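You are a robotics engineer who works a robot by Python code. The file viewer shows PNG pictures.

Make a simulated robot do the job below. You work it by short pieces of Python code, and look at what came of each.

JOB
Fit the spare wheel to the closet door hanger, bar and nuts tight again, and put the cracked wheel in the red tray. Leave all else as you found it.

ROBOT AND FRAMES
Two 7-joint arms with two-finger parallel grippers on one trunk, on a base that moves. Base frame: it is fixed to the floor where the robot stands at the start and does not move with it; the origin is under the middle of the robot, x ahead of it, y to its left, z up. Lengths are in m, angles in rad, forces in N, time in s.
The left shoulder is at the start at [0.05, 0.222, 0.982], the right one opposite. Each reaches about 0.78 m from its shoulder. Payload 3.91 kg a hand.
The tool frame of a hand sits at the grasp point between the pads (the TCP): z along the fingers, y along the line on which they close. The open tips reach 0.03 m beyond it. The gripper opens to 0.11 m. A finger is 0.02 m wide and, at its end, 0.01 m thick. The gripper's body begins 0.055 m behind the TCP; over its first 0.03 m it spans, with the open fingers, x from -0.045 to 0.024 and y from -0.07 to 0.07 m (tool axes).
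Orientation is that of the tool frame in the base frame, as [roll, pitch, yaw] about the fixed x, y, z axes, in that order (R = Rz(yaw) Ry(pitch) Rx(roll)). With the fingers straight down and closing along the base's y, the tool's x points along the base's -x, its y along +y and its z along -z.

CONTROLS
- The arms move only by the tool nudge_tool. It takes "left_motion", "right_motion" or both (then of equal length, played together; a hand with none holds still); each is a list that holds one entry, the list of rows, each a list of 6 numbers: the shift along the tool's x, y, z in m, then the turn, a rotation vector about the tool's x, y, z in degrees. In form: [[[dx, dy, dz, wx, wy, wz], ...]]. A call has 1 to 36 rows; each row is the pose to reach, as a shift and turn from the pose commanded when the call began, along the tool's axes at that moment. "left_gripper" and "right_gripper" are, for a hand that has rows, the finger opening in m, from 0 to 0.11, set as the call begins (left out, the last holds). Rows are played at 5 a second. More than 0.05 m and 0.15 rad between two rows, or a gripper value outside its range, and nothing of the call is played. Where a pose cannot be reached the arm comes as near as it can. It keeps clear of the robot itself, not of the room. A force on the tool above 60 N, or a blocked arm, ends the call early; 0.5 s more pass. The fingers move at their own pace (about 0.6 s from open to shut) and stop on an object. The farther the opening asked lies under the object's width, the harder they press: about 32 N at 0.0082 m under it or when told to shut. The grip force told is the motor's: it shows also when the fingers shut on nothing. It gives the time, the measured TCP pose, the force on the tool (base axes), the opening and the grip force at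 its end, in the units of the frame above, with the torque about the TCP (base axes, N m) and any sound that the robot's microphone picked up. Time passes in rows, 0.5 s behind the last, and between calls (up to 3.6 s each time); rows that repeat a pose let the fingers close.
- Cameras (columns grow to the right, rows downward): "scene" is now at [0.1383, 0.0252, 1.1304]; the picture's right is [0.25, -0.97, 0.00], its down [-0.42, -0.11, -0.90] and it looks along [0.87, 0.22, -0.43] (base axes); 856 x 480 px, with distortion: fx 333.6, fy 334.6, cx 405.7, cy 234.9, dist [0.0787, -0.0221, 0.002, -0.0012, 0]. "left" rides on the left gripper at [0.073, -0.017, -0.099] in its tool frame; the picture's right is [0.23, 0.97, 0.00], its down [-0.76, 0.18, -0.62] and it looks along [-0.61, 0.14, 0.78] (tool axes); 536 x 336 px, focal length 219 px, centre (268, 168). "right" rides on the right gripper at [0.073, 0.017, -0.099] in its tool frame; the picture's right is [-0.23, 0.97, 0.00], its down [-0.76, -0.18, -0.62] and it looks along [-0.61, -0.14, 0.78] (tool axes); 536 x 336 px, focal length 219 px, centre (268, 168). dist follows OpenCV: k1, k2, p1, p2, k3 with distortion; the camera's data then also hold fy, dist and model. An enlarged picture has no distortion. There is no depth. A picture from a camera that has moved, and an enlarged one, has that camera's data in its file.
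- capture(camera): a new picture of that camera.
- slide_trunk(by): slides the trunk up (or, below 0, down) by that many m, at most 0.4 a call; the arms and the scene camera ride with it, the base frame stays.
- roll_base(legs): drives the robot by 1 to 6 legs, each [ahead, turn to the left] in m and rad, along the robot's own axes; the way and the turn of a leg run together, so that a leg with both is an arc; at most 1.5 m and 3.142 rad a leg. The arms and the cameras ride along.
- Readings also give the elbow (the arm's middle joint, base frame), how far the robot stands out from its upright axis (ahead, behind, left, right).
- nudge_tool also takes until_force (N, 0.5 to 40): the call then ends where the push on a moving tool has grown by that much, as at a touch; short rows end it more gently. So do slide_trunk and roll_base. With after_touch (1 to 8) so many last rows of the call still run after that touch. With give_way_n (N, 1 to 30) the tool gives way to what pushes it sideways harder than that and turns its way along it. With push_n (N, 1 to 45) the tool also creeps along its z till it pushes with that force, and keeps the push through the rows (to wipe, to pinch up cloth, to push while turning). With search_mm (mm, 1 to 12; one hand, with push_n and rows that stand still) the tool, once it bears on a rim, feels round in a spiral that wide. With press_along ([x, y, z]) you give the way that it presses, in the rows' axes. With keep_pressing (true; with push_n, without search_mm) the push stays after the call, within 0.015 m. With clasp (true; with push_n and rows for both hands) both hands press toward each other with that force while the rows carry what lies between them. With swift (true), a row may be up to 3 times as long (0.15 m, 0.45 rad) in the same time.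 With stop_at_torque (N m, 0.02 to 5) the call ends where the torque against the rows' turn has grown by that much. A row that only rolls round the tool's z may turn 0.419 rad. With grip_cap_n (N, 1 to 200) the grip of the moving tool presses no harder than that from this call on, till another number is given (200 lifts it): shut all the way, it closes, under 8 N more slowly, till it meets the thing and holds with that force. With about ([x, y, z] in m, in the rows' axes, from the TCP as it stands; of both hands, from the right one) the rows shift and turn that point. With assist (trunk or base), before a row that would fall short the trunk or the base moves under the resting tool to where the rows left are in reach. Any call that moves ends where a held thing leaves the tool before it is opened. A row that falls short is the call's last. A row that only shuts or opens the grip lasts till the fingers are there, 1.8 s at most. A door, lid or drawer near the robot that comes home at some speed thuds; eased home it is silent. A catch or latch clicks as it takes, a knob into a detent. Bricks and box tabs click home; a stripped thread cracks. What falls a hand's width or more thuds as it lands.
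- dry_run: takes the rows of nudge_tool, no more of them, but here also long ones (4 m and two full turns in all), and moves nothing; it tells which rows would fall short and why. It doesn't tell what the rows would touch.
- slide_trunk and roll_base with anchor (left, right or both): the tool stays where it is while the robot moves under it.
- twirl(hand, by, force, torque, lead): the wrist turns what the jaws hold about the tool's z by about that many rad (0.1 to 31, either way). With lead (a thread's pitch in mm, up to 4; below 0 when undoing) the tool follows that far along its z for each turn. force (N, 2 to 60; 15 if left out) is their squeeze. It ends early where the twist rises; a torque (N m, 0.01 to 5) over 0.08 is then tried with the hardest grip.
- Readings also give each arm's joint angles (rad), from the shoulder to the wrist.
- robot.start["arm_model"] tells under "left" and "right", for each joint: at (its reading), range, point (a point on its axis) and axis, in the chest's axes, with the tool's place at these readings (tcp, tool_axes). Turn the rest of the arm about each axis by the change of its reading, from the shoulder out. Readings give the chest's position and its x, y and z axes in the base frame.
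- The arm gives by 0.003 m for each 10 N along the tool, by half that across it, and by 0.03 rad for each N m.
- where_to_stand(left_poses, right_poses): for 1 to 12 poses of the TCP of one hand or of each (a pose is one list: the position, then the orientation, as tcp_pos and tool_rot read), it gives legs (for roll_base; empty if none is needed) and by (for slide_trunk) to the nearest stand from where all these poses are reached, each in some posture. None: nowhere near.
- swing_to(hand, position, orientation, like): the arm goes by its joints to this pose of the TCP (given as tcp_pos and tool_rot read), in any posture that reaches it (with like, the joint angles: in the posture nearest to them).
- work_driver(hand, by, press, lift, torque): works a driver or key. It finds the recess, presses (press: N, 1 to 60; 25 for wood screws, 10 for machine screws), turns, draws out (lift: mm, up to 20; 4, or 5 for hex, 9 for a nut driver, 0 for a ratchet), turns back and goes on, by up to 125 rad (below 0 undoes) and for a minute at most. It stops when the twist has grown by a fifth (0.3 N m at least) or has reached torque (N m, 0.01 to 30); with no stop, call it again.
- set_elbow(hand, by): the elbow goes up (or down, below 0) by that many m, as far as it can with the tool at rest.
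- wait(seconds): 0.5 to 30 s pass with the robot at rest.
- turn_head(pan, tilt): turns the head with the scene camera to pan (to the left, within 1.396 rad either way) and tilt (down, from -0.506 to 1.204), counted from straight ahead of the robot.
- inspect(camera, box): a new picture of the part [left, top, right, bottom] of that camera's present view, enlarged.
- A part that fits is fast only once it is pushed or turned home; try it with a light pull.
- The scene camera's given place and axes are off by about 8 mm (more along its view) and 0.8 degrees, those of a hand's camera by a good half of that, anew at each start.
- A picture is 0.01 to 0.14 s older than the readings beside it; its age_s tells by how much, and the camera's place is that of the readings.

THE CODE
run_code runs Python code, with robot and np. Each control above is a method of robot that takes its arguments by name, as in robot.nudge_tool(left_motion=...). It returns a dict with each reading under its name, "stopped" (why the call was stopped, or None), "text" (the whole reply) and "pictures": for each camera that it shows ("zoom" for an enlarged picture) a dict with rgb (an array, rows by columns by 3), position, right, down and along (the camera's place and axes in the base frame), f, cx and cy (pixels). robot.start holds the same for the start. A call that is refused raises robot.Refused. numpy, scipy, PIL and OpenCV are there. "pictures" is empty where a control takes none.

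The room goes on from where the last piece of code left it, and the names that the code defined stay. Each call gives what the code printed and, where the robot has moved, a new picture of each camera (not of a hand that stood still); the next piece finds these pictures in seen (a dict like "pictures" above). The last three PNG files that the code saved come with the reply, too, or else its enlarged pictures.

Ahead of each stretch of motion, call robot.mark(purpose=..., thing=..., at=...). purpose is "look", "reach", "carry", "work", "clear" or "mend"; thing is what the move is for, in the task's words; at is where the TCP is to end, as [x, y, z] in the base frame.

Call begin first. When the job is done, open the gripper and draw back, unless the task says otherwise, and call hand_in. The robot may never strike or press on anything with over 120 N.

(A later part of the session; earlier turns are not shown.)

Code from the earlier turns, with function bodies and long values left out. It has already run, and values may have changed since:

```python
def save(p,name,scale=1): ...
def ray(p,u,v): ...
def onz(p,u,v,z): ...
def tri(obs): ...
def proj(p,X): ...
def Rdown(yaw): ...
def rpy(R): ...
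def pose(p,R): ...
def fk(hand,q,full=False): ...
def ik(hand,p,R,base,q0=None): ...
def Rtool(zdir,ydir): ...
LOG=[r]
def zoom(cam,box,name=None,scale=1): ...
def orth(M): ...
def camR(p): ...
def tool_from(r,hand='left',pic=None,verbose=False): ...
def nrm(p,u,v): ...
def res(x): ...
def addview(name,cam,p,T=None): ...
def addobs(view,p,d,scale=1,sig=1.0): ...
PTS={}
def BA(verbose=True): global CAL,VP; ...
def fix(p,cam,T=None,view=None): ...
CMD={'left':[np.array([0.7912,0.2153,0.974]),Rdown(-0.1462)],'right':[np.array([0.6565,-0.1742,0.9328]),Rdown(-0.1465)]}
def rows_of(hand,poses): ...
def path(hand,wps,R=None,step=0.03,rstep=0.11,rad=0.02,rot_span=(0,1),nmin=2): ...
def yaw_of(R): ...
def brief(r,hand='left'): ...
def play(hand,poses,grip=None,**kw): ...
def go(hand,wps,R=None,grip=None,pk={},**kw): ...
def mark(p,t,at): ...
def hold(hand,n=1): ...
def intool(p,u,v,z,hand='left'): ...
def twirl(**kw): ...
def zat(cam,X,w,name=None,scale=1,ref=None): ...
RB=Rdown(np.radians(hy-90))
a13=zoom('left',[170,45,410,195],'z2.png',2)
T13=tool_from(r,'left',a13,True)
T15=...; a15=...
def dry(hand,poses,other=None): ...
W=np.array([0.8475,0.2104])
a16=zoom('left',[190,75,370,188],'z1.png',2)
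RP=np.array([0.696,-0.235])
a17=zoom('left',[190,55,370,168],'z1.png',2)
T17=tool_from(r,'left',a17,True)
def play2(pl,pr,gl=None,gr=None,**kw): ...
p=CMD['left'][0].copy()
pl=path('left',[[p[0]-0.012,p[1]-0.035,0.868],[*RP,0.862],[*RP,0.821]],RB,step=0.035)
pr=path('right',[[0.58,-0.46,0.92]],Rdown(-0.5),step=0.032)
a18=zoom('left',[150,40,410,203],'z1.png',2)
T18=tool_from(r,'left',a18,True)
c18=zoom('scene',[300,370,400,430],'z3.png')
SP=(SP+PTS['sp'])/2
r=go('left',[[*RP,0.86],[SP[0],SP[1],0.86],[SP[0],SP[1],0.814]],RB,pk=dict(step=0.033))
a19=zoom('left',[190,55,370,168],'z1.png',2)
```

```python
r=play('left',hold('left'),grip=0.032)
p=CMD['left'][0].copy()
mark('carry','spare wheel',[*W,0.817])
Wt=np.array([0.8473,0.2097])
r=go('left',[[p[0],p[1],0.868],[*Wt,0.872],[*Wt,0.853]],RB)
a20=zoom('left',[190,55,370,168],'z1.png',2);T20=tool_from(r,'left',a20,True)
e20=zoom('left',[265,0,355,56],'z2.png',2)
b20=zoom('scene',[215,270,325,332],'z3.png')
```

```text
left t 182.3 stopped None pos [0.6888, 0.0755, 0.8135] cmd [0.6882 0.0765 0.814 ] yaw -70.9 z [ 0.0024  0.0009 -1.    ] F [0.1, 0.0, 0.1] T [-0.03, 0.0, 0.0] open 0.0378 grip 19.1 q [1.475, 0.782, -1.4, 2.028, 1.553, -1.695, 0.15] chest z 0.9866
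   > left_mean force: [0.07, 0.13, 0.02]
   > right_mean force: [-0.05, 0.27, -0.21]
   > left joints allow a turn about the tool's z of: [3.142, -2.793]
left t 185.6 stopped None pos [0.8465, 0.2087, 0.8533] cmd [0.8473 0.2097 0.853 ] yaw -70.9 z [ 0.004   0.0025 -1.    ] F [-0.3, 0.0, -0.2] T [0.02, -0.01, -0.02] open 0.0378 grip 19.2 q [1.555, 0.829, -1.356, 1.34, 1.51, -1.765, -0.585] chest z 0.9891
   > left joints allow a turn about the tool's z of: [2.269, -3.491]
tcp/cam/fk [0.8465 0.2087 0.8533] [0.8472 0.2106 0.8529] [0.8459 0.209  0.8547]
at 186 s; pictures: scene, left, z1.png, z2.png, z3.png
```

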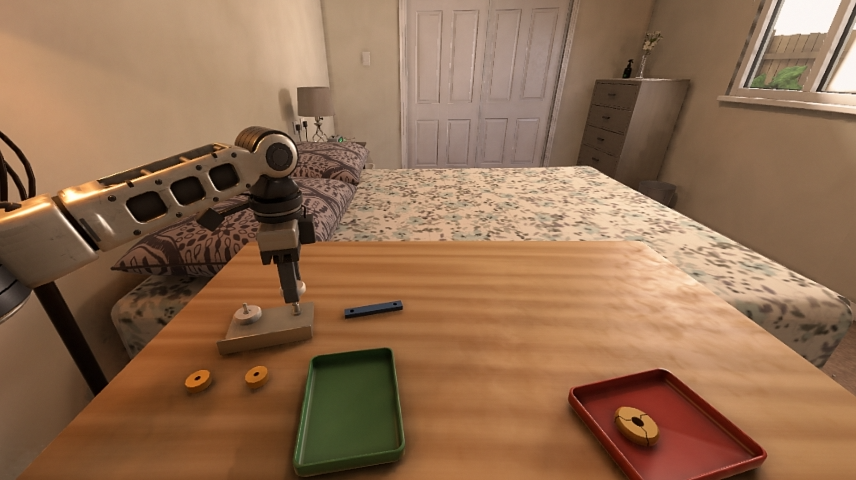

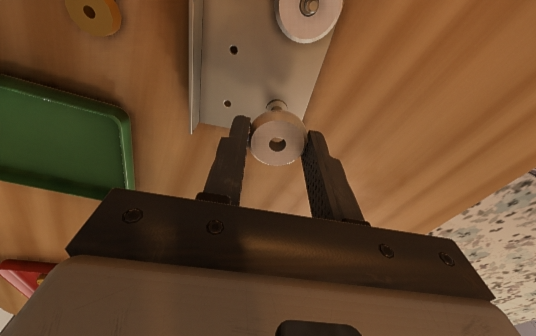

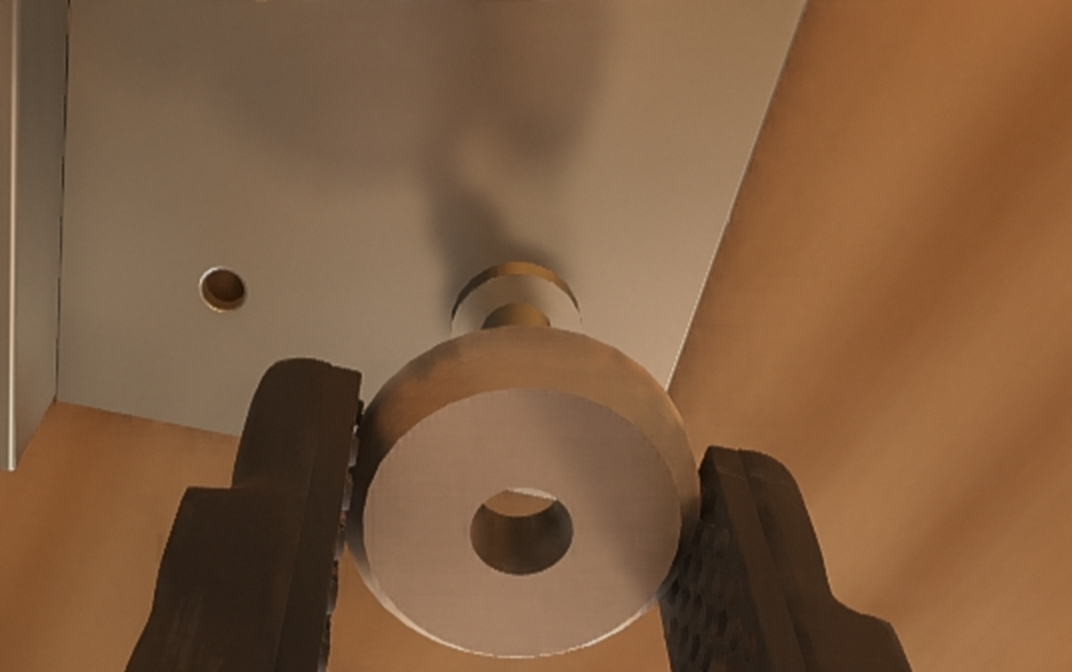

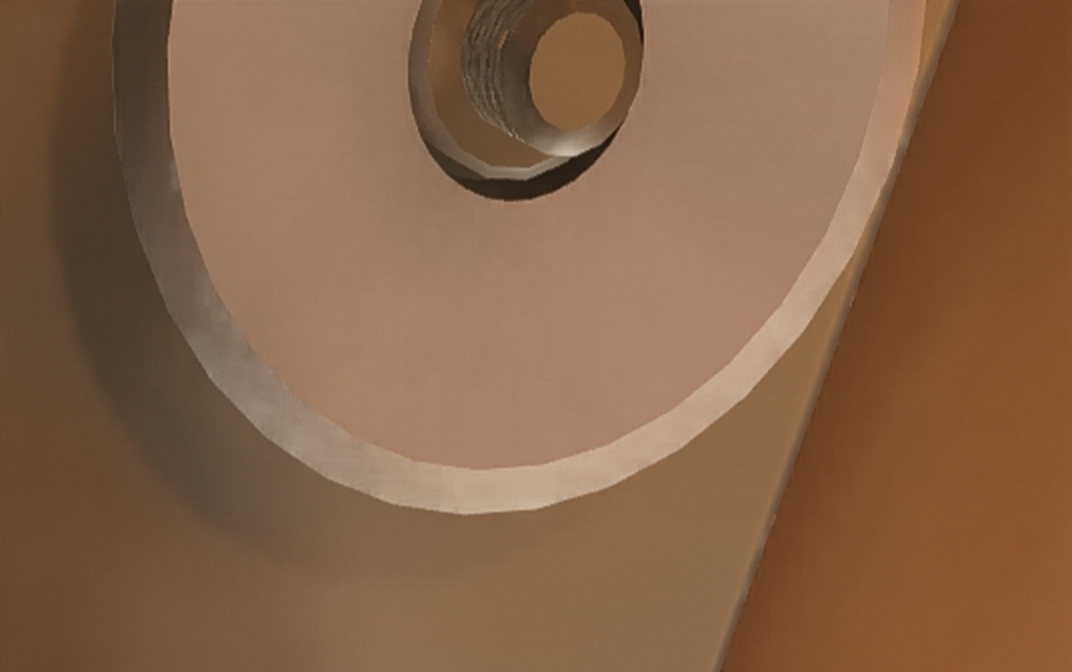

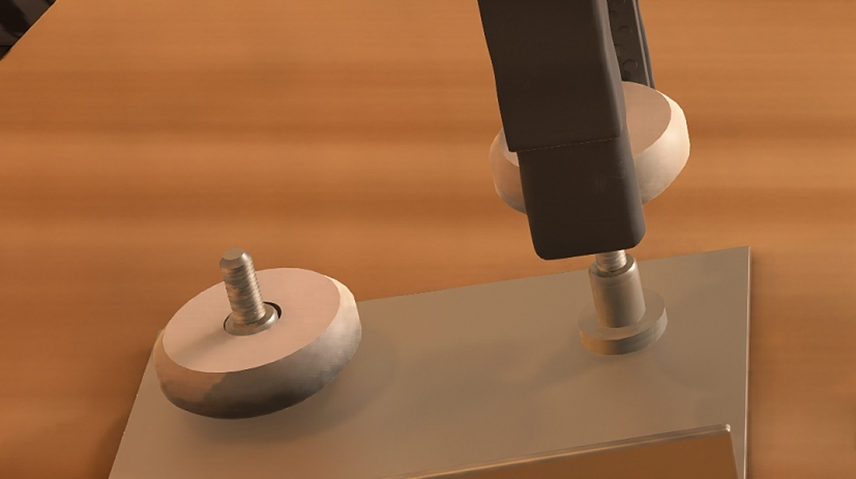

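```python
for a,T,fs in ((a17,T17,((219,271),(56,383))),(a20,T20,((223,289),(57,402)))):
    print([intool(a,u/2,v/2,T[0][2]-0.7823) for u,v in fs])
print(intool(a17,522/2,529/2,0.019),intool(a20,521.5/2,531/2,0.019))
p=CMD['left'][0]+RB@[0.0,0.0004,0]
r=go('left',[[p[0],p[1],0.8338]],RB,pk=dict(step=0.005),until_force=3)
a21=zoom('left',[232,115,322,171],'z1.png',2);T21=tool_from(r,'left',a21,True)
```

```text
[array([-0.002 , -0.0406,  0.0744]), array([-0.0241, -0.062 ,  0.0744])]
[array([-0.0028, -0.0394,  0.0708]), array([-0.0251, -0.0609,  0.0708])]
[ 0.0009 -0.      0.019 ] [ 0.0006 -0.      0.019 ]
left t 187.1 stopped None pos [0.8476, 0.208, 0.8332] cmd [0.8477 0.2098 0.8338] yaw -70.9 z [ 0.0024  0.0009 -1.    ] F [-0.7, 0.0, -0.6] T [-0.01, 0.0, 0.03] open 0.0378 grip 18.9 q [1.517, 0.834, -1.361, 1.349, 1.496, -1.728, -0.585] chest z 0.9891
   > left joints allow a turn about the tool's z of: [2.269, -3.491]
tcp/cam/fk [0.8476 0.208  0.8332] [0.8469 0.2095 0.8353] [0.8459 0.2087 0.8355]
at 187 s; pictures: scene, left, z1.png
```

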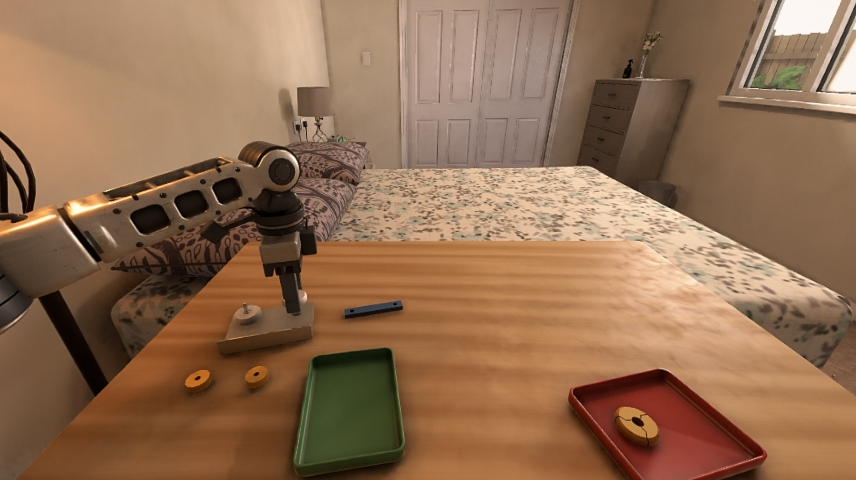

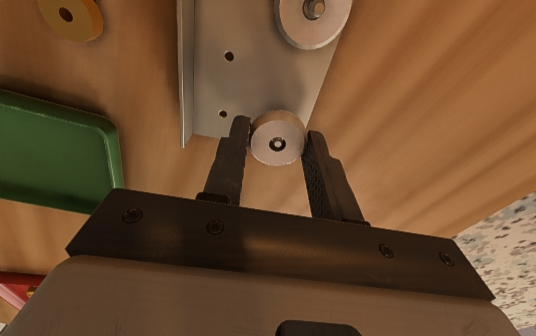

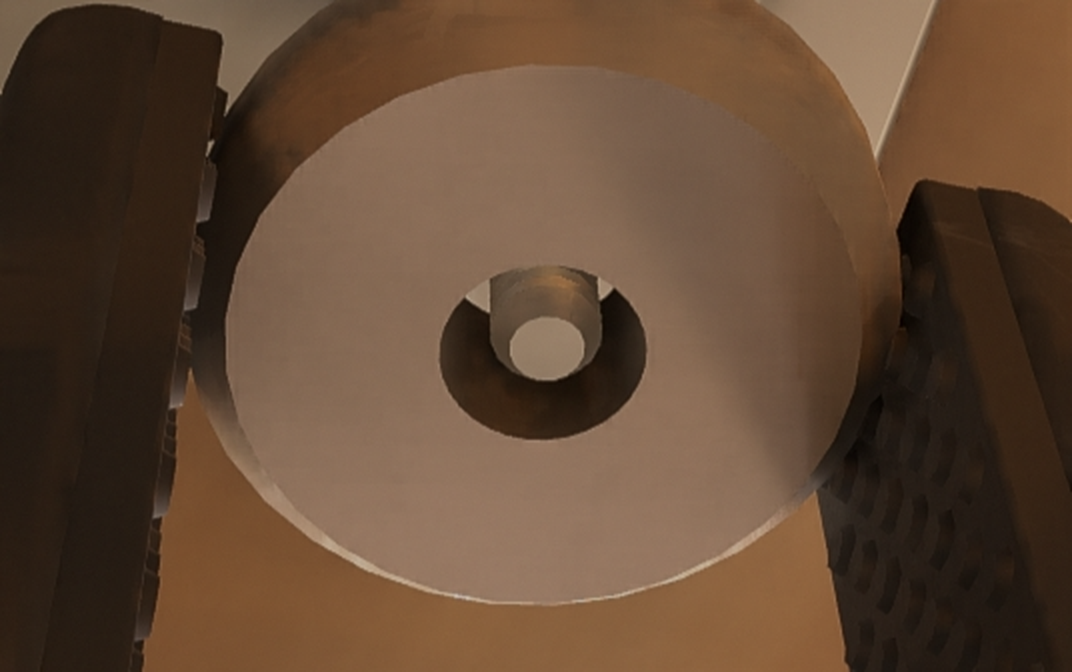

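```python
print(intool(a21,547/2,348/2,T21[0][2]-0.8146),intool(a21,543.5/2,353/2,0.019))
p=CMD['left'][0]+RB@[0,0.0002,0]
zs=list(np.arange(0.832,0.8195,-0.002))+list(np.arange(0.819,0.812,-0.001))
r=play('left',[(np.array([p[0],p[1],z]),RB) for z in zs],until_force=4)
a22=zoom('left',[190,75,370,188],'z1.png',2);T22=tool_from(r,'left',a22,True)
b22=zoom('scene',[215,283,325,345],'z2.png')
c22=zoom('scene',[325,280,425,336],'z3.png')
```

```text
[0.0005 0.0003 0.0197] [0.0005 0.     0.019 ]
left t 190.5 stopped stopped in row 14 (left hand): the force on the tool changed by as much as was asked; the commanded pose now lies on the row's line, as far along as the tool got pos [0.8487, 0.209, 0.8175] cmd [0.8487 0.209  0.8175] yaw -70.9 z [ 0.0043  0.0015 -1.    ] F [-0.9, 1.1, 0.2] T [-0.01, -0.03, 0.0] open 0.0378 grip 19.0 q [1.482, 0.834, -1.365, 1.347, 1.478, -1.693, -0.588] chest z 0.989
   > left joints allow a turn about the tool's z of: [2.269, -3.491]
   > stopped in row 14 (left hand): the force on the tool changed by as much as was asked; the commanded pose now lies on the row's line, as far along as the tool got
tcp/cam/fk [0.8487 0.209  0.8175] [0.8486 0.2091 0.8171] [0.8475 0.2089 0.8176]
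at 191 s; pictures: scene, left, z1.png, z2.png, z3.png
```

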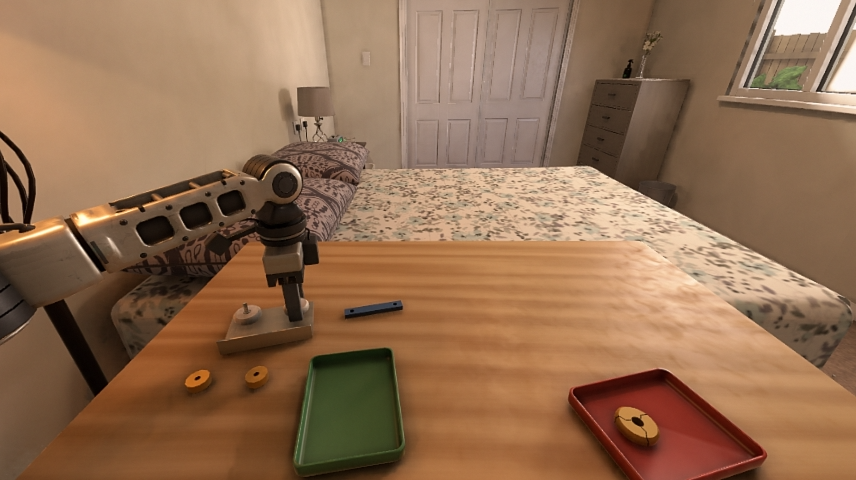

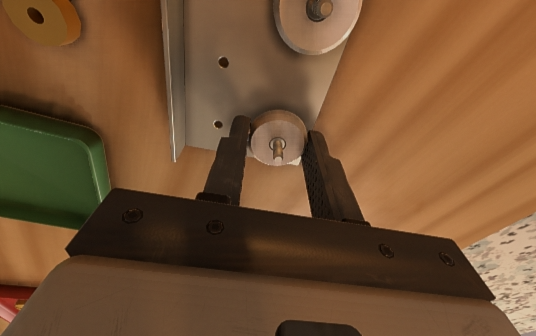

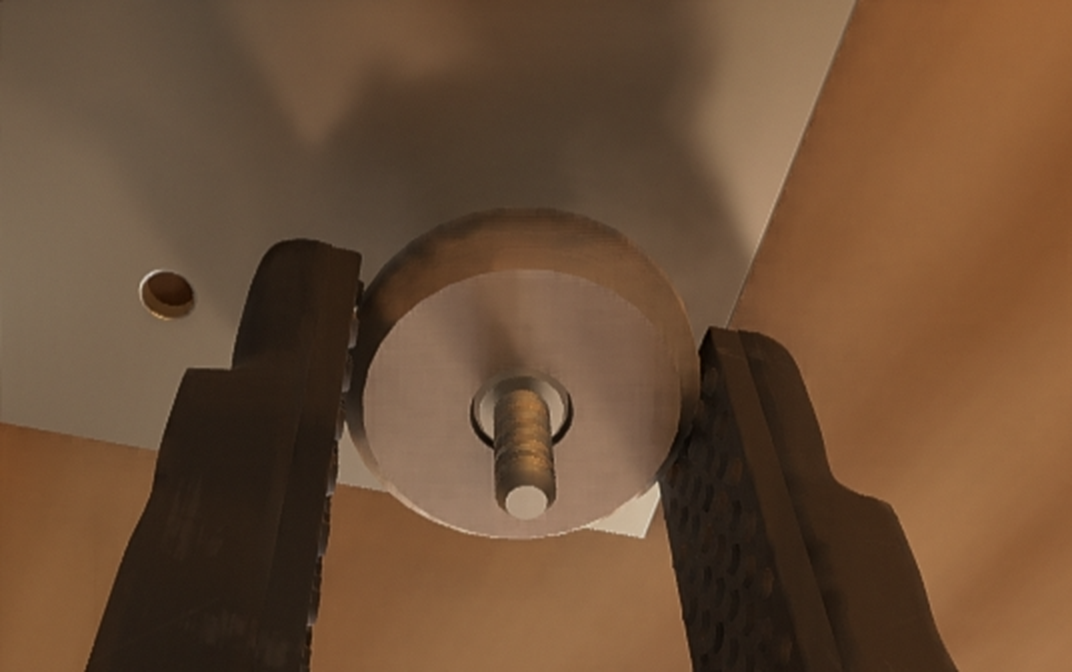

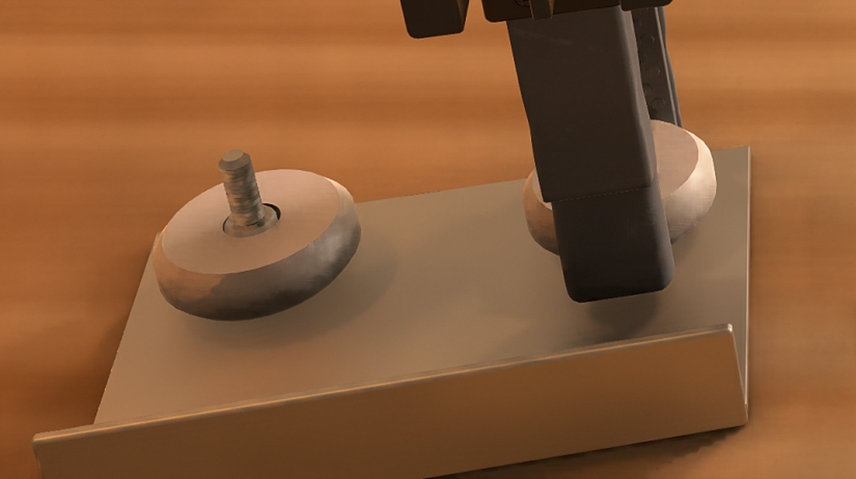

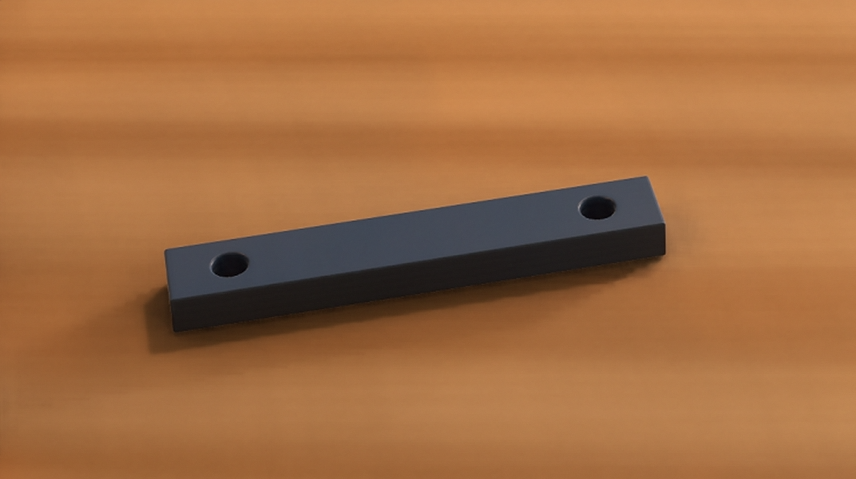

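```python
C=fix(c22,'scene');h1,h2=onz(C,229.5,264.5,0.7873),onz(C,597.5,207.5,0.7873);d=h1-h2
print((h1+h2)/2,np.linalg.norm(d),np.degrees(np.arctan2(-d[0],d[1])),T15[0])
mark('clear','spare wheel',[*W,0.86])
r=play('left',hold('left'),grip=0.052)
CMD['left']=[T22[0].copy(),RB.copy()];p=CMD['left'][0].copy();g=T15[0]
mark('reach','bar',[g[0],g[1],0.811])
r=go('left',[[p[0],p[1],0.866],[g[0],g[1],0.858],[g[0],g[1],0.8112]],RB,pk=dict(step=0.028))
a23=zoom('left',[170,45,410,195],'z1.png',2);T23=tool_from(r,'left',a23,True)
b23=zoom('scene',[215,290,325,352],'z3.png')
```

```text
[0.8635 0.0849 0.7873] 0.07186489728880778 19.175695706857 [0.864  0.0855 0.8112]
left t 191.1 stopped None pos [0.8487, 0.209, 0.8174] cmd [0.8487 0.209  0.8175] yaw -70.9 z [ 0.0024  0.0009 -1.    ] F [0.5, 0.9, 0.4] T [0.03, -0.01, -0.01] open 0.052 grip 0.0 q [1.482, 0.834, -1.365, 1.347, 1.478, -1.693, -0.588] chest z 0.9891
   > left_mean force: [0.19, -0.25, 0.41]
   > right_mean force: [-0.01, 0.01, 0.28]
   > left joints allow a turn about the tool's z of: [2.269, -3.491]
left t 193.7 stopped None pos [0.8635, 0.0861, 0.8105] cmd [0.864  0.0855 0.8112] yaw -70.9 z [ 0.0043  0.0015 -1.    ] F [0.4, 0.7, 1.3] T [0.03, 0.01, 0.03] open 0.052 grip 0.0 q [1.489, 0.506, -1.377, 1.18, 1.442, -1.684, -0.429] chest z 0.9885
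   > left joints allow a turn about the tool's z of: [2.443, -3.491]
tcp/cam/fk [0.8635 0.0861 0.8105] [0.8631 0.0867 0.8104] [0.8645 0.0847 0.8108]
at 194 s; pictures: scene, left, z1.png, z3.png
```

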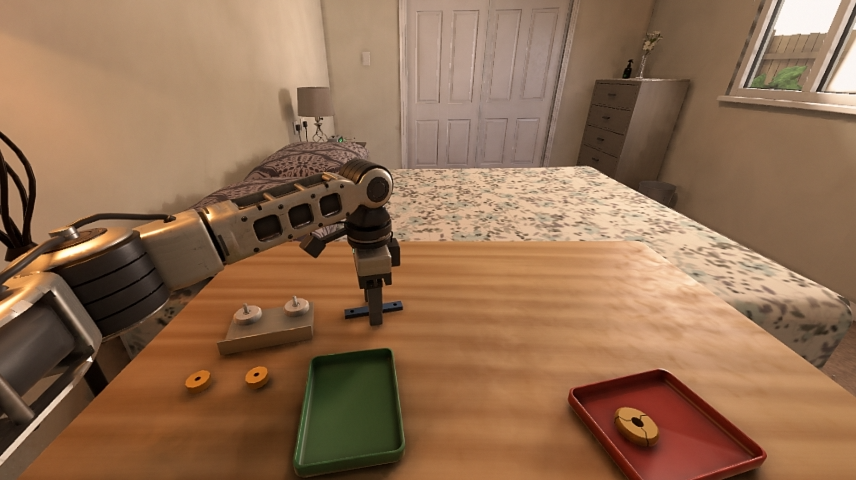

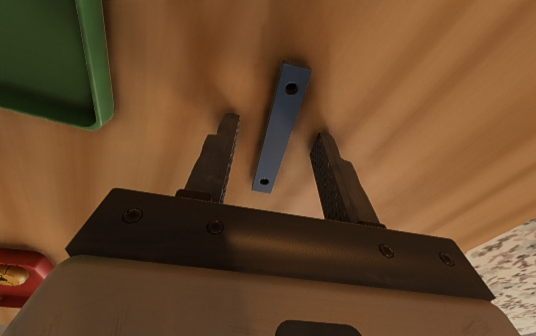

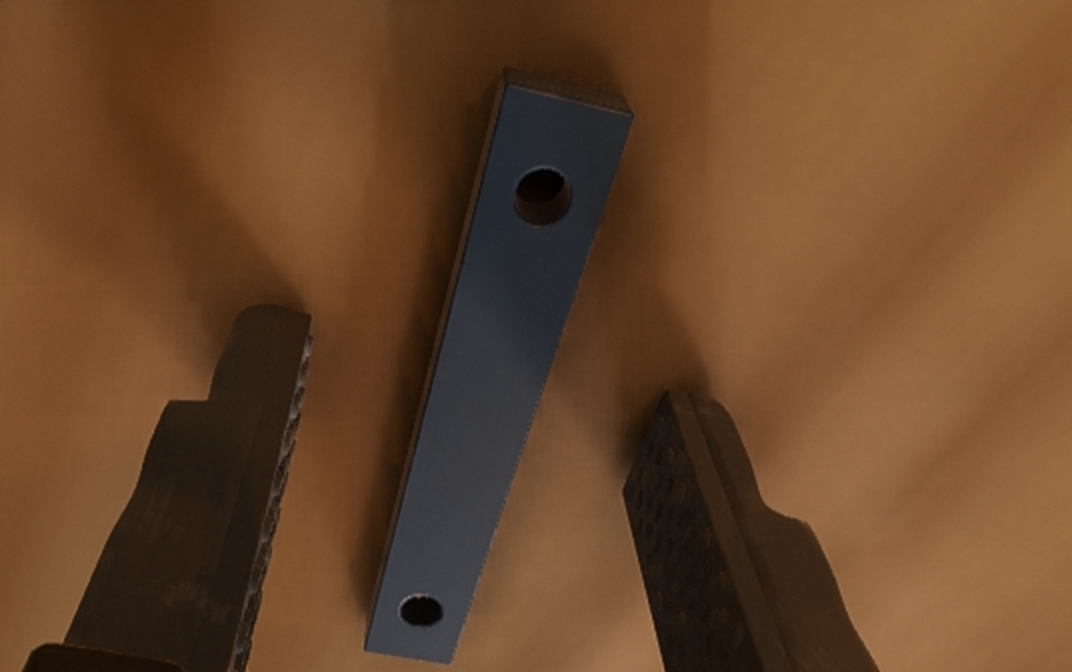

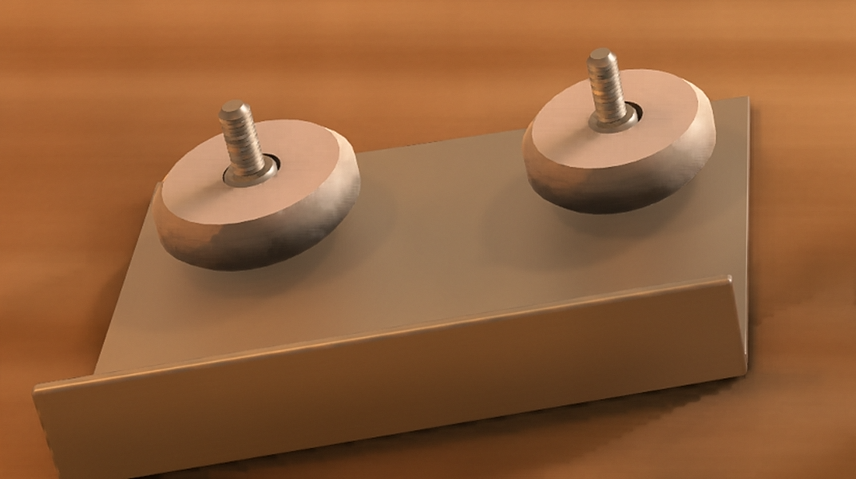

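```python
hN,hF=intool(a23,542/2,196/2,0.0234),intool(a23,421.5/2,610.5/2,0.0234);print(hN,hF)
r=play('left',hold('left'),grip=0.0)
a24=zoom('left',[170,45,410,195],'z1.png',2)
p=CMD['left'][0].copy();mid=(PTS['sL']+PTS['sR'])/2
tg=mid-RB@[(hN[0]+hF[0])/2,0,0];print(tg)
mark('carry','bar',[tg[0],tg[1],0.830])
r=go('left',[[p[0],p[1],0.862],[tg[0],tg[1],0.866],[tg[0],tg[1],0.849]],RB,pk=dict(step=0.028))
a25=zoom('left',[235,50,355,125],'z2.png',2);T25=tool_from(r,'left',a25,True)
b25=zoom('scene',[215,275,325,337],'z3.png')
e25=zoom('left',[170,25,410,195],'z1.png',2)
```

```text
[ 0.0352 -0.0008  0.0234] [-0.0367 -0.0007  0.0234]
left t 194.5 stopped None pos [0.8636, 0.0861, 0.8102] cmd [0.864  0.0855 0.8112] yaw -70.9 z [ 0.0043  0.0015 -1.    ] F [0.2, 0.7, 0.9] T [-0.03, -0.02, -0.02] open 0.0146 grip 32.4 q [1.489, 0.506, -1.377, 1.18, 1.442, -1.682, -0.429] chest z 0.9885
   > left_mean force: [-0.08, 0.04, 0.07]
   > right_mean force: [0.03, -0.2, 0.0]
   > left joints allow a turn about the tool's z of: [2.443, -3.491]
[0.8355 0.2452 0.8146]
left t 197.4 stopped None pos [0.8349, 0.2453, 0.8478] cmd [0.8355 0.2452 0.849 ] yaw -70.9 z [ 0.0043  0.0015 -1.    ] F [0.3, 1.1, -0.6] T [0.0, -0.02, -0.05] open 0.0146 grip 31.7 q [1.515, 0.93, -1.316, 1.395, 1.497, -1.77, -0.635] chest z 0.9885
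   > left joints allow a turn about the tool's z of: [2.269, -3.665]
tcp/cam/fk [0.8349 0.2453 0.8478] [0.8367 0.2467 0.8489] [0.8355 0.2464 0.8488]
at 197 s; pictures: scene, left, z2.png, z3.png, z1.png
```

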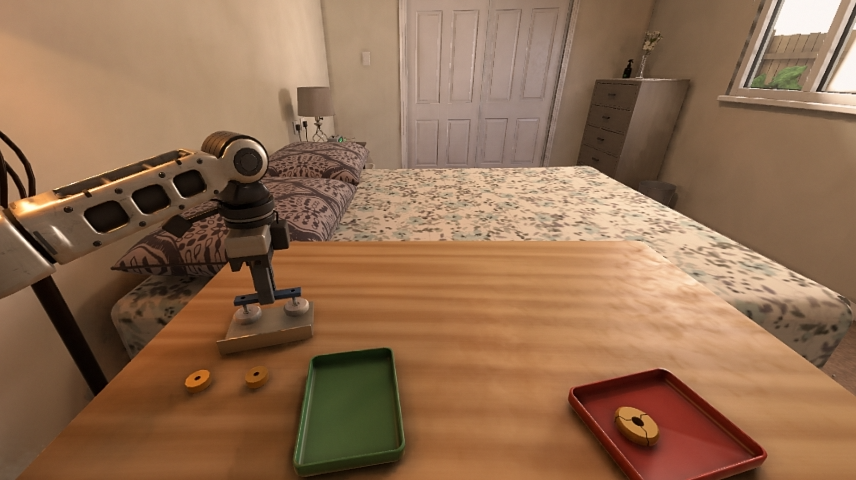

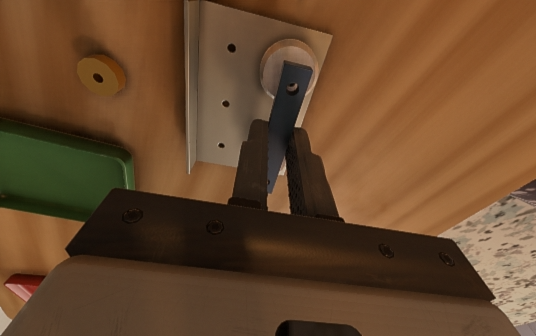

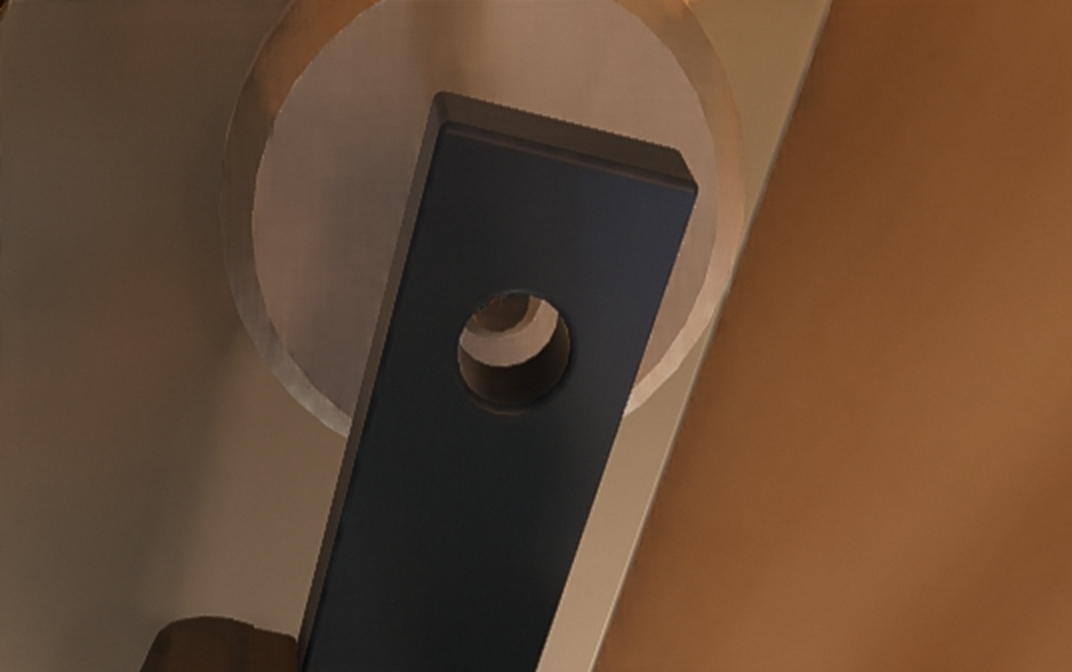

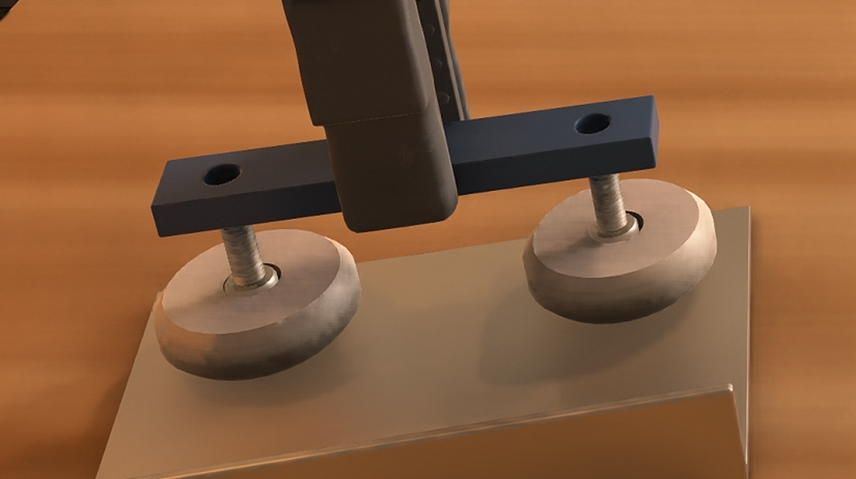

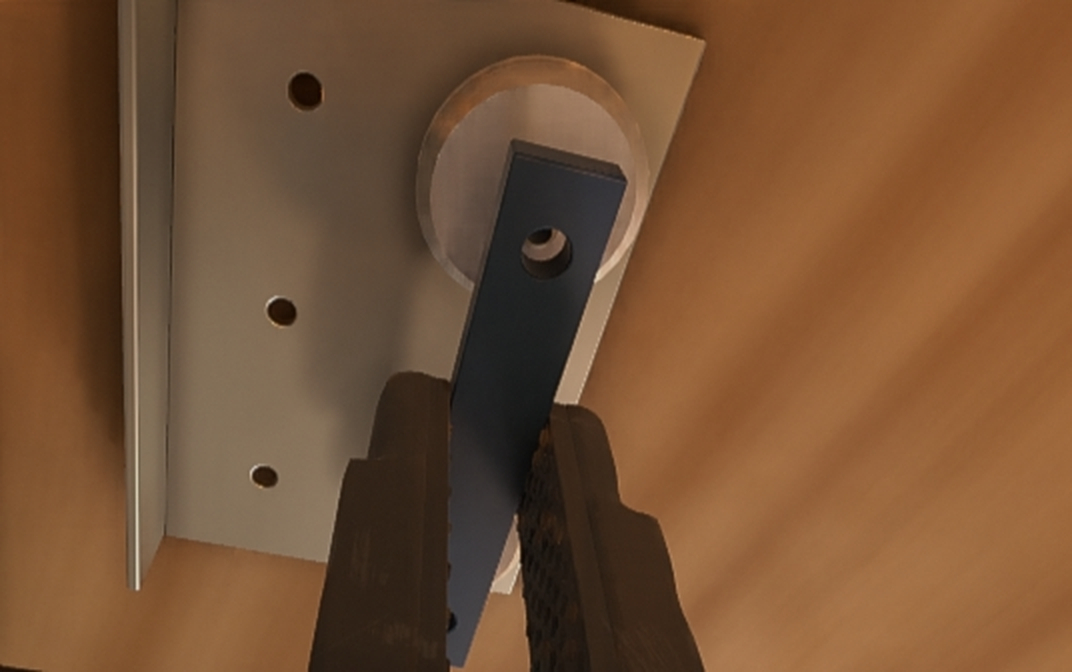

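```python
z=T25[0][2]
print('hole',intool(a25,514/2,351/2,0.0234),'stud',intool(a25,499/2,301/2,z-0.8146))
for a,T,fs in ((a13,T13,((260,27),(231,298),(211,494))),(e25,T25,((305.5,91),(281,311),(264,476)))):
    q=np.array([intool(a,u/2,v/2,T[0][2]-0.7823) for u,v in fs]);d=q[0]-q[2];print(q.mean(0),np.degrees(np.arctan2(d[1],d[0])))
print('at pick: stud',intool(a13,555/2,210/2,T13[0][2]-0.8146),'hole',intool(a15,549/2,192/2,0.0236))
B=fix(b25,'scene');print(onz(B,222,174,z-0.0234),onz(B,592,123.5,z-0.0234))
B=fix(b23,'scene');print(onz(B,233,105.5,0.8146),onz(B,600.5,53,0.8146))
```

```text
hole [ 0.035  -0.0001  0.0234] stud [ 0.0347 -0.0001  0.0338]
[ 0.0009 -0.0404  0.0477] 0.28030140108580426
[-0.001  -0.0403  0.0661] -0.046378306378554106
at pick: stud [ 0.0364 -0.0002  0.0154] hole [ 0.0358 -0.0001  0.0236]
[0.8244 0.2785 0.825 ] [0.8479 0.2106 0.825 ]
[0.8248 0.2786 0.8146] [0.8487 0.2106 0.8146]
at 197 s; pictures: none, as the robot has not moved
```

```python
p=CMD['left'][0]+RB@[-0.0003,0.0,0]
zs=list(np.arange(0.8475,0.8325,-0.0018))+list(np.arange(0.832,0.8255,-0.001))
r=play('left',[(np.array([p[0],p[1],z]),RB) for z in zs],until_force=4)
a26=zoom('left',[170,45,410,195],'z1.png',2);T26=tool_from(r,'left',a26,True)
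b26=zoom('scene',[215,283,325,345],'z2.png')
c26=zoom('scene',[170,345,280,407],'z3.png')
```

```text
left t 200.8 stopped stopped in row 15 (left hand): the force on the tool changed by as much as was asked; the commanded pose now lies on the row's line, as far along as the tool got pos [0.8354, 0.245, 0.8304] cmd [0.8354 0.245  0.8304] yaw -70.7 z [ 0.0043  0.0015 -1.    ] F [0.8, -0.3, 0.7] T [0.02, -0.02, 0.02] open 0.0146 grip 31.5 q [1.477, 0.937, -1.319, 1.407, 1.484, -1.733, -0.632] chest z 0.9884
   > left joints allow a turn about the tool's z of: [2.269, -3.665]
   > stopped in row 15 (left hand): the force on the tool changed by as much as was asked; the commanded pose now lies on the row's line, as far along as the tool got
tcp/cam/fk [0.8354 0.245  0.8304] [0.8353 0.2443 0.8294] [0.835  0.2461 0.8309]
at 201 s; pictures: scene, left, z1.png, z2.png, z3.png
```

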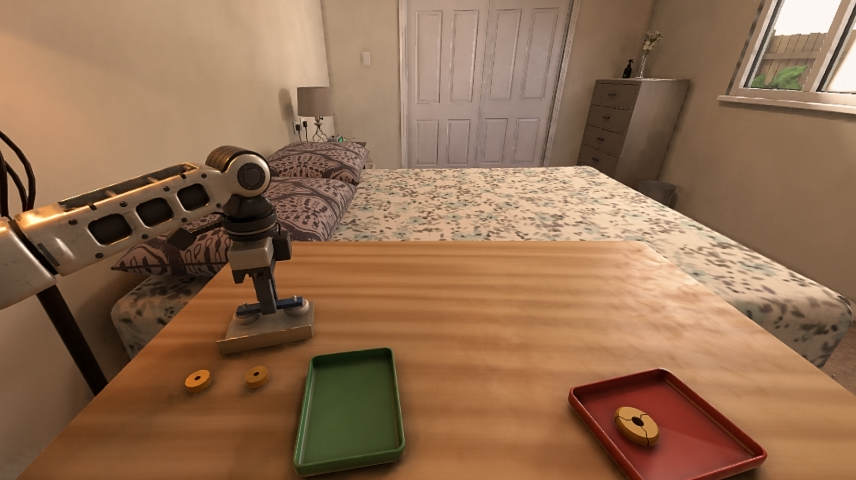

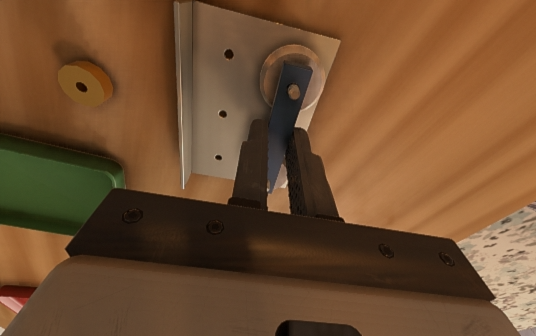

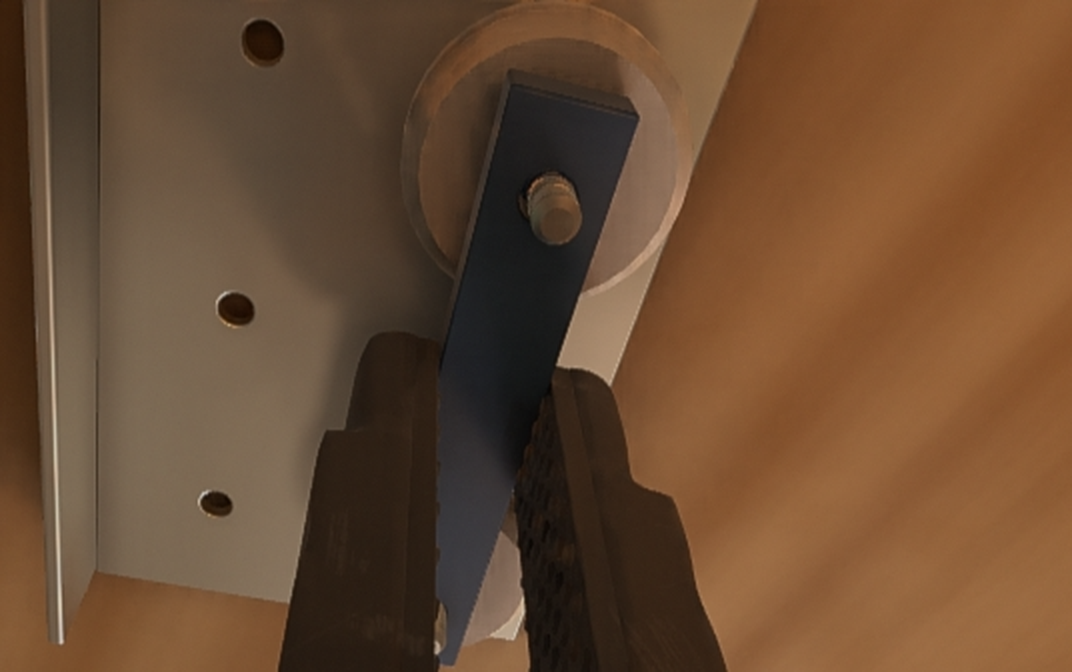

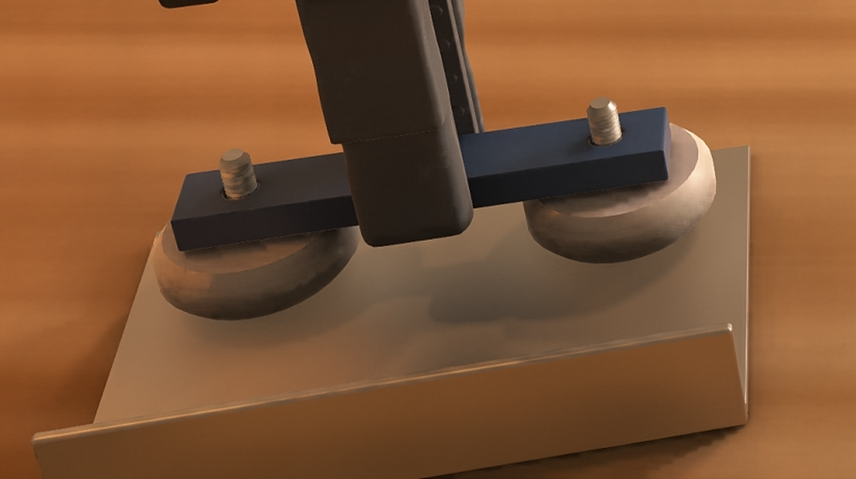

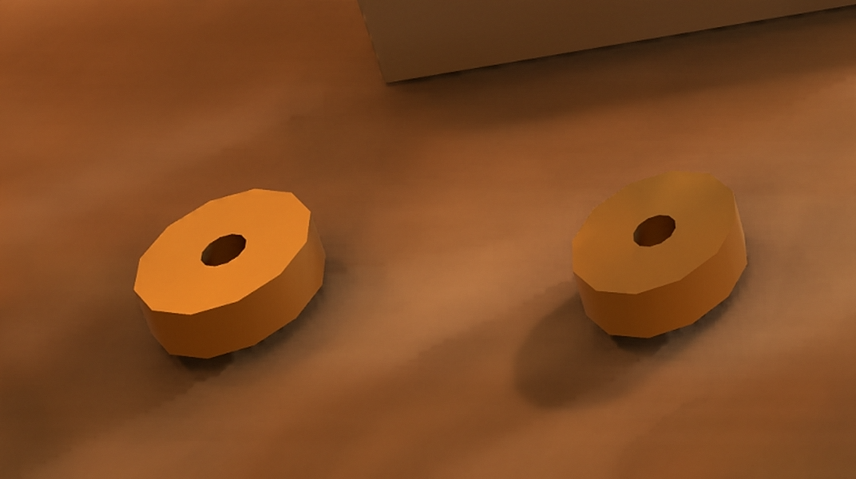

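```python
C=fix(c26,'scene');print(onz(C,223.5,250,0.7923),PTS['n2'],onz(C,654.5,230.5,0.7923),PTS['n1'])
B=fix(b26,'scene');print(onz(B,233,155,0.8146),onz(B,601,103.5,0.8146))
mark('clear','bar',[*CMD['left'][0][:2],0.86])
r=play('left',hold('left'),grip=0.04)
CMD['left']=[T26[0].copy(),RB.copy()];p=CMD['left'][0].copy();g=PTS['n2']
mark('reach','left nut',[g[0],g[1],0.8125])
r=go('left',[[p[0],p[1],0.872],[g[0],g[1],0.862],[g[0],g[1],0.8128]],Rdown(0),pk=dict(step=0.028,rstep=0.14,rot_span=(0.1,0.88)))
a27=zoom('left',[200,80,380,193],'z1.png',2);T27=tool_from(r,'left',a27,True)
b27=zoom('scene',[215,283,325,345],'z3.png')
```

```text
[0.7053 0.2754 0.7923] [0.7053 0.2756 0.7923] [0.7158 0.2061 0.7923] [0.7156 0.2063 0.7923]
[0.8246 0.2785 0.8146] [0.8482 0.2103 0.8146]
left t 201.3 stopped None pos [0.8354, 0.245, 0.8304] cmd [0.8354 0.245  0.8304] yaw -70.7 z [ 0.0043  0.0015 -1.    ] F [0.2, 0.3, -0.4] T [-0.05, -0.02, -0.03] open 0.0399 grip 0.1 q [1.477, 0.937, -1.319, 1.407, 1.484, -1.733, -0.632] chest z 0.9885
   > left_mean force: [-0.01, 0.02, 0.05]
   > right_mean force: [-0.05, 0.15, 0.04]
   > left joints allow a turn about the tool's z of: [2.269, -3.665]
left t 205.2 stopped None pos [0.704, 0.2748, 0.8132] cmd [0.7053 0.2756 0.8128] yaw -0.2 z [ 0.004   0.0036 -1.    ] F [0.2, -1.3, 0.2] T [0.01, -0.05, 0.02] open 0.0399 grip 0.1 q [1.332, 1.356, -1.251, 2.005, 1.557, -1.669, 0.782] chest z 0.9885
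   > left joints allow a turn about the tool's z of: [3.665, -2.094]
tcp/cam/fk [0.704  0.2748 0.8132] [0.7047 0.2748 0.8125] [0.7054 0.2761 0.8136]
at 205 s; pictures: scene, left, z1.png, z3.png
```

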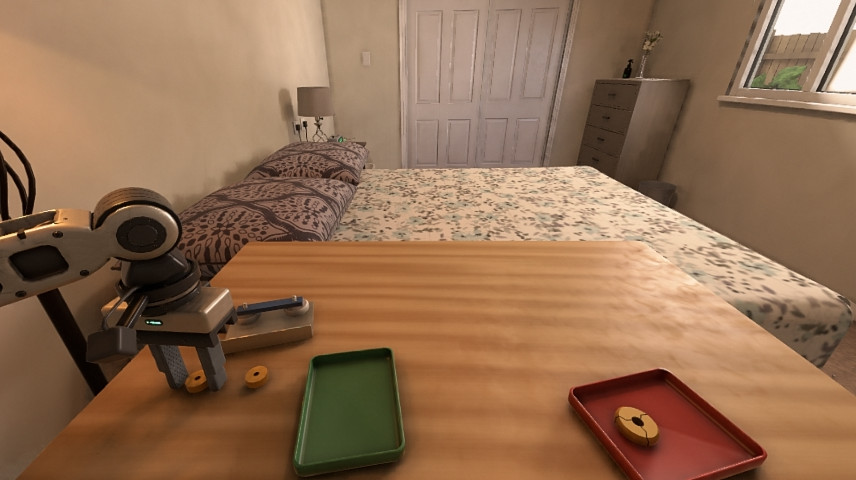

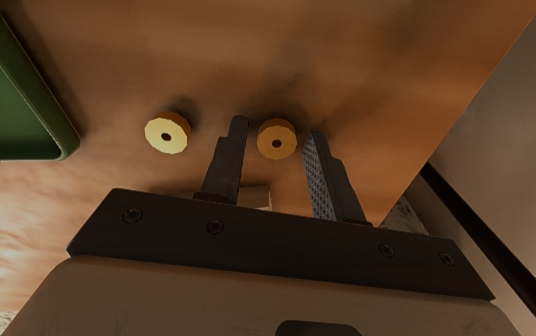

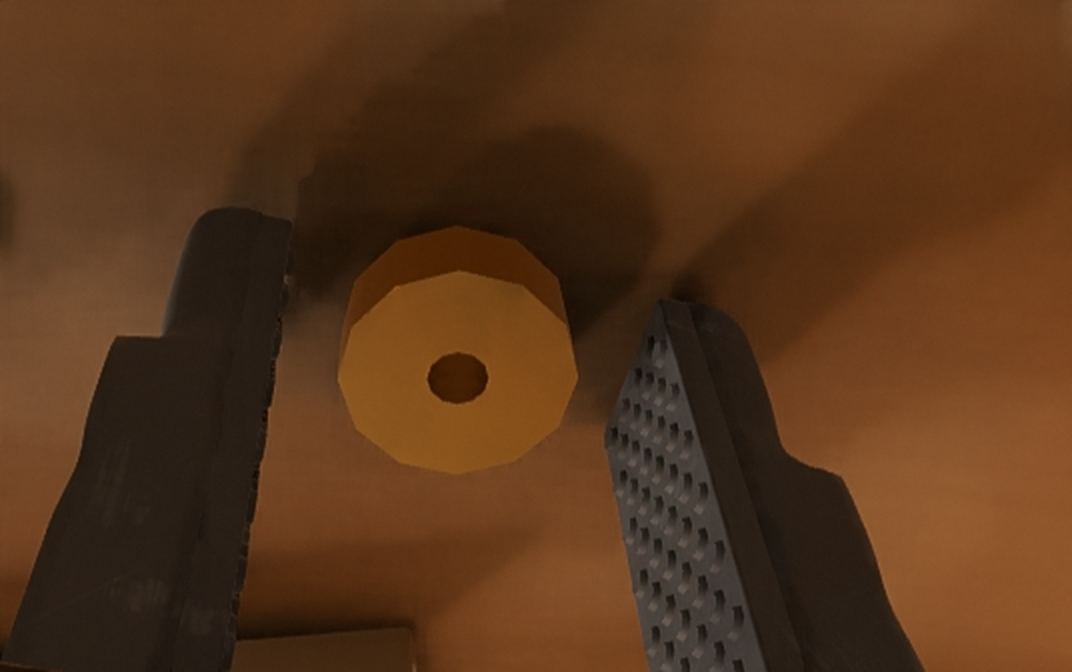

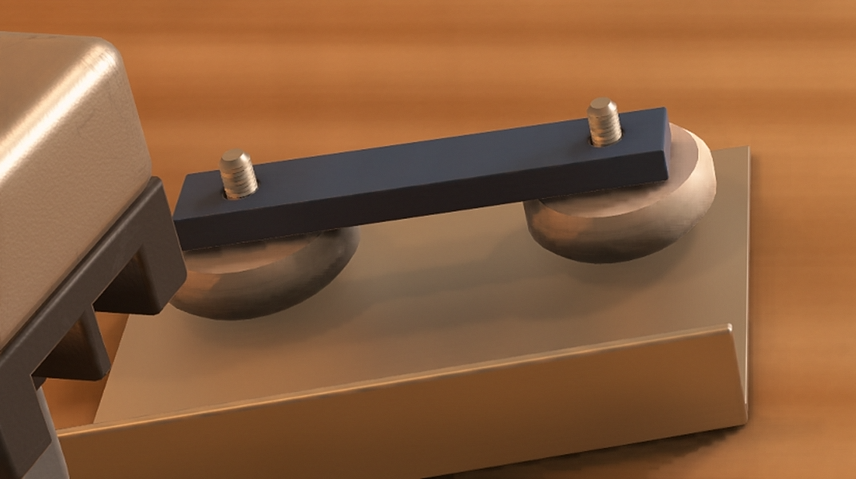

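```python
r=play('left',hold('left'),grip=0.0)
p=CMD['left'][0].copy();sL=np.array([0.8246,0.2787])
mark('carry','left nut',[*sL,0.845])
r=go('left',[[p[0],p[1],0.866],[*sL,0.87],[*sL,0.851]],Rdown(0),pk=dict(step=0.028))
a28=zoom('left',[140,35,340,165],'z1.png',2);T28=tool_from(r,'left',a28,True)
b28=zoom('scene',[215,275,325,337],'z3.png')
```

```text
left t 205.7 stopped None pos [0.7039, 0.2748, 0.813] cmd [0.7053 0.2756 0.8128] yaw -0.2 z [ 0.004   0.0016 -1.    ] F [-0.3, -0.1, 0.1] T [0.0, 0.02, 0.0] open 0.0244 grip 31.9 q [1.33, 1.356, -1.251, 2.005, 1.557, -1.669, 0.782] chest z 0.9885
   > left_mean force: [0.33, 0.27, 0.1]
   > right_mean force: [0.21, 0.07, 0.13]
   > left joints allow a turn about the tool's z of: [3.665, -2.094]
left t 208.1 stopped None pos [0.8238, 0.2791, 0.8513] cmd [0.8246 0.2787 0.851 ] yaw -0.2 z [ 0.004   0.0036 -1.    ] F [0.3, 0.7, 0.1] T [-0.02, 0.02, -0.02] open 0.0244 grip 32.8 q [1.477, 1.012, -1.255, 1.424, 1.48, -1.796, 0.536] chest z 0.9893
   > left joints allow a turn about the tool's z of: [3.491, -2.443]
tcp/cam/fk [0.8238 0.2791 0.8513] [0.8242 0.279  0.8508] [0.8244 0.279  0.852 ]
at 208 s; pictures: scene, left, z1.png, z3.png
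```

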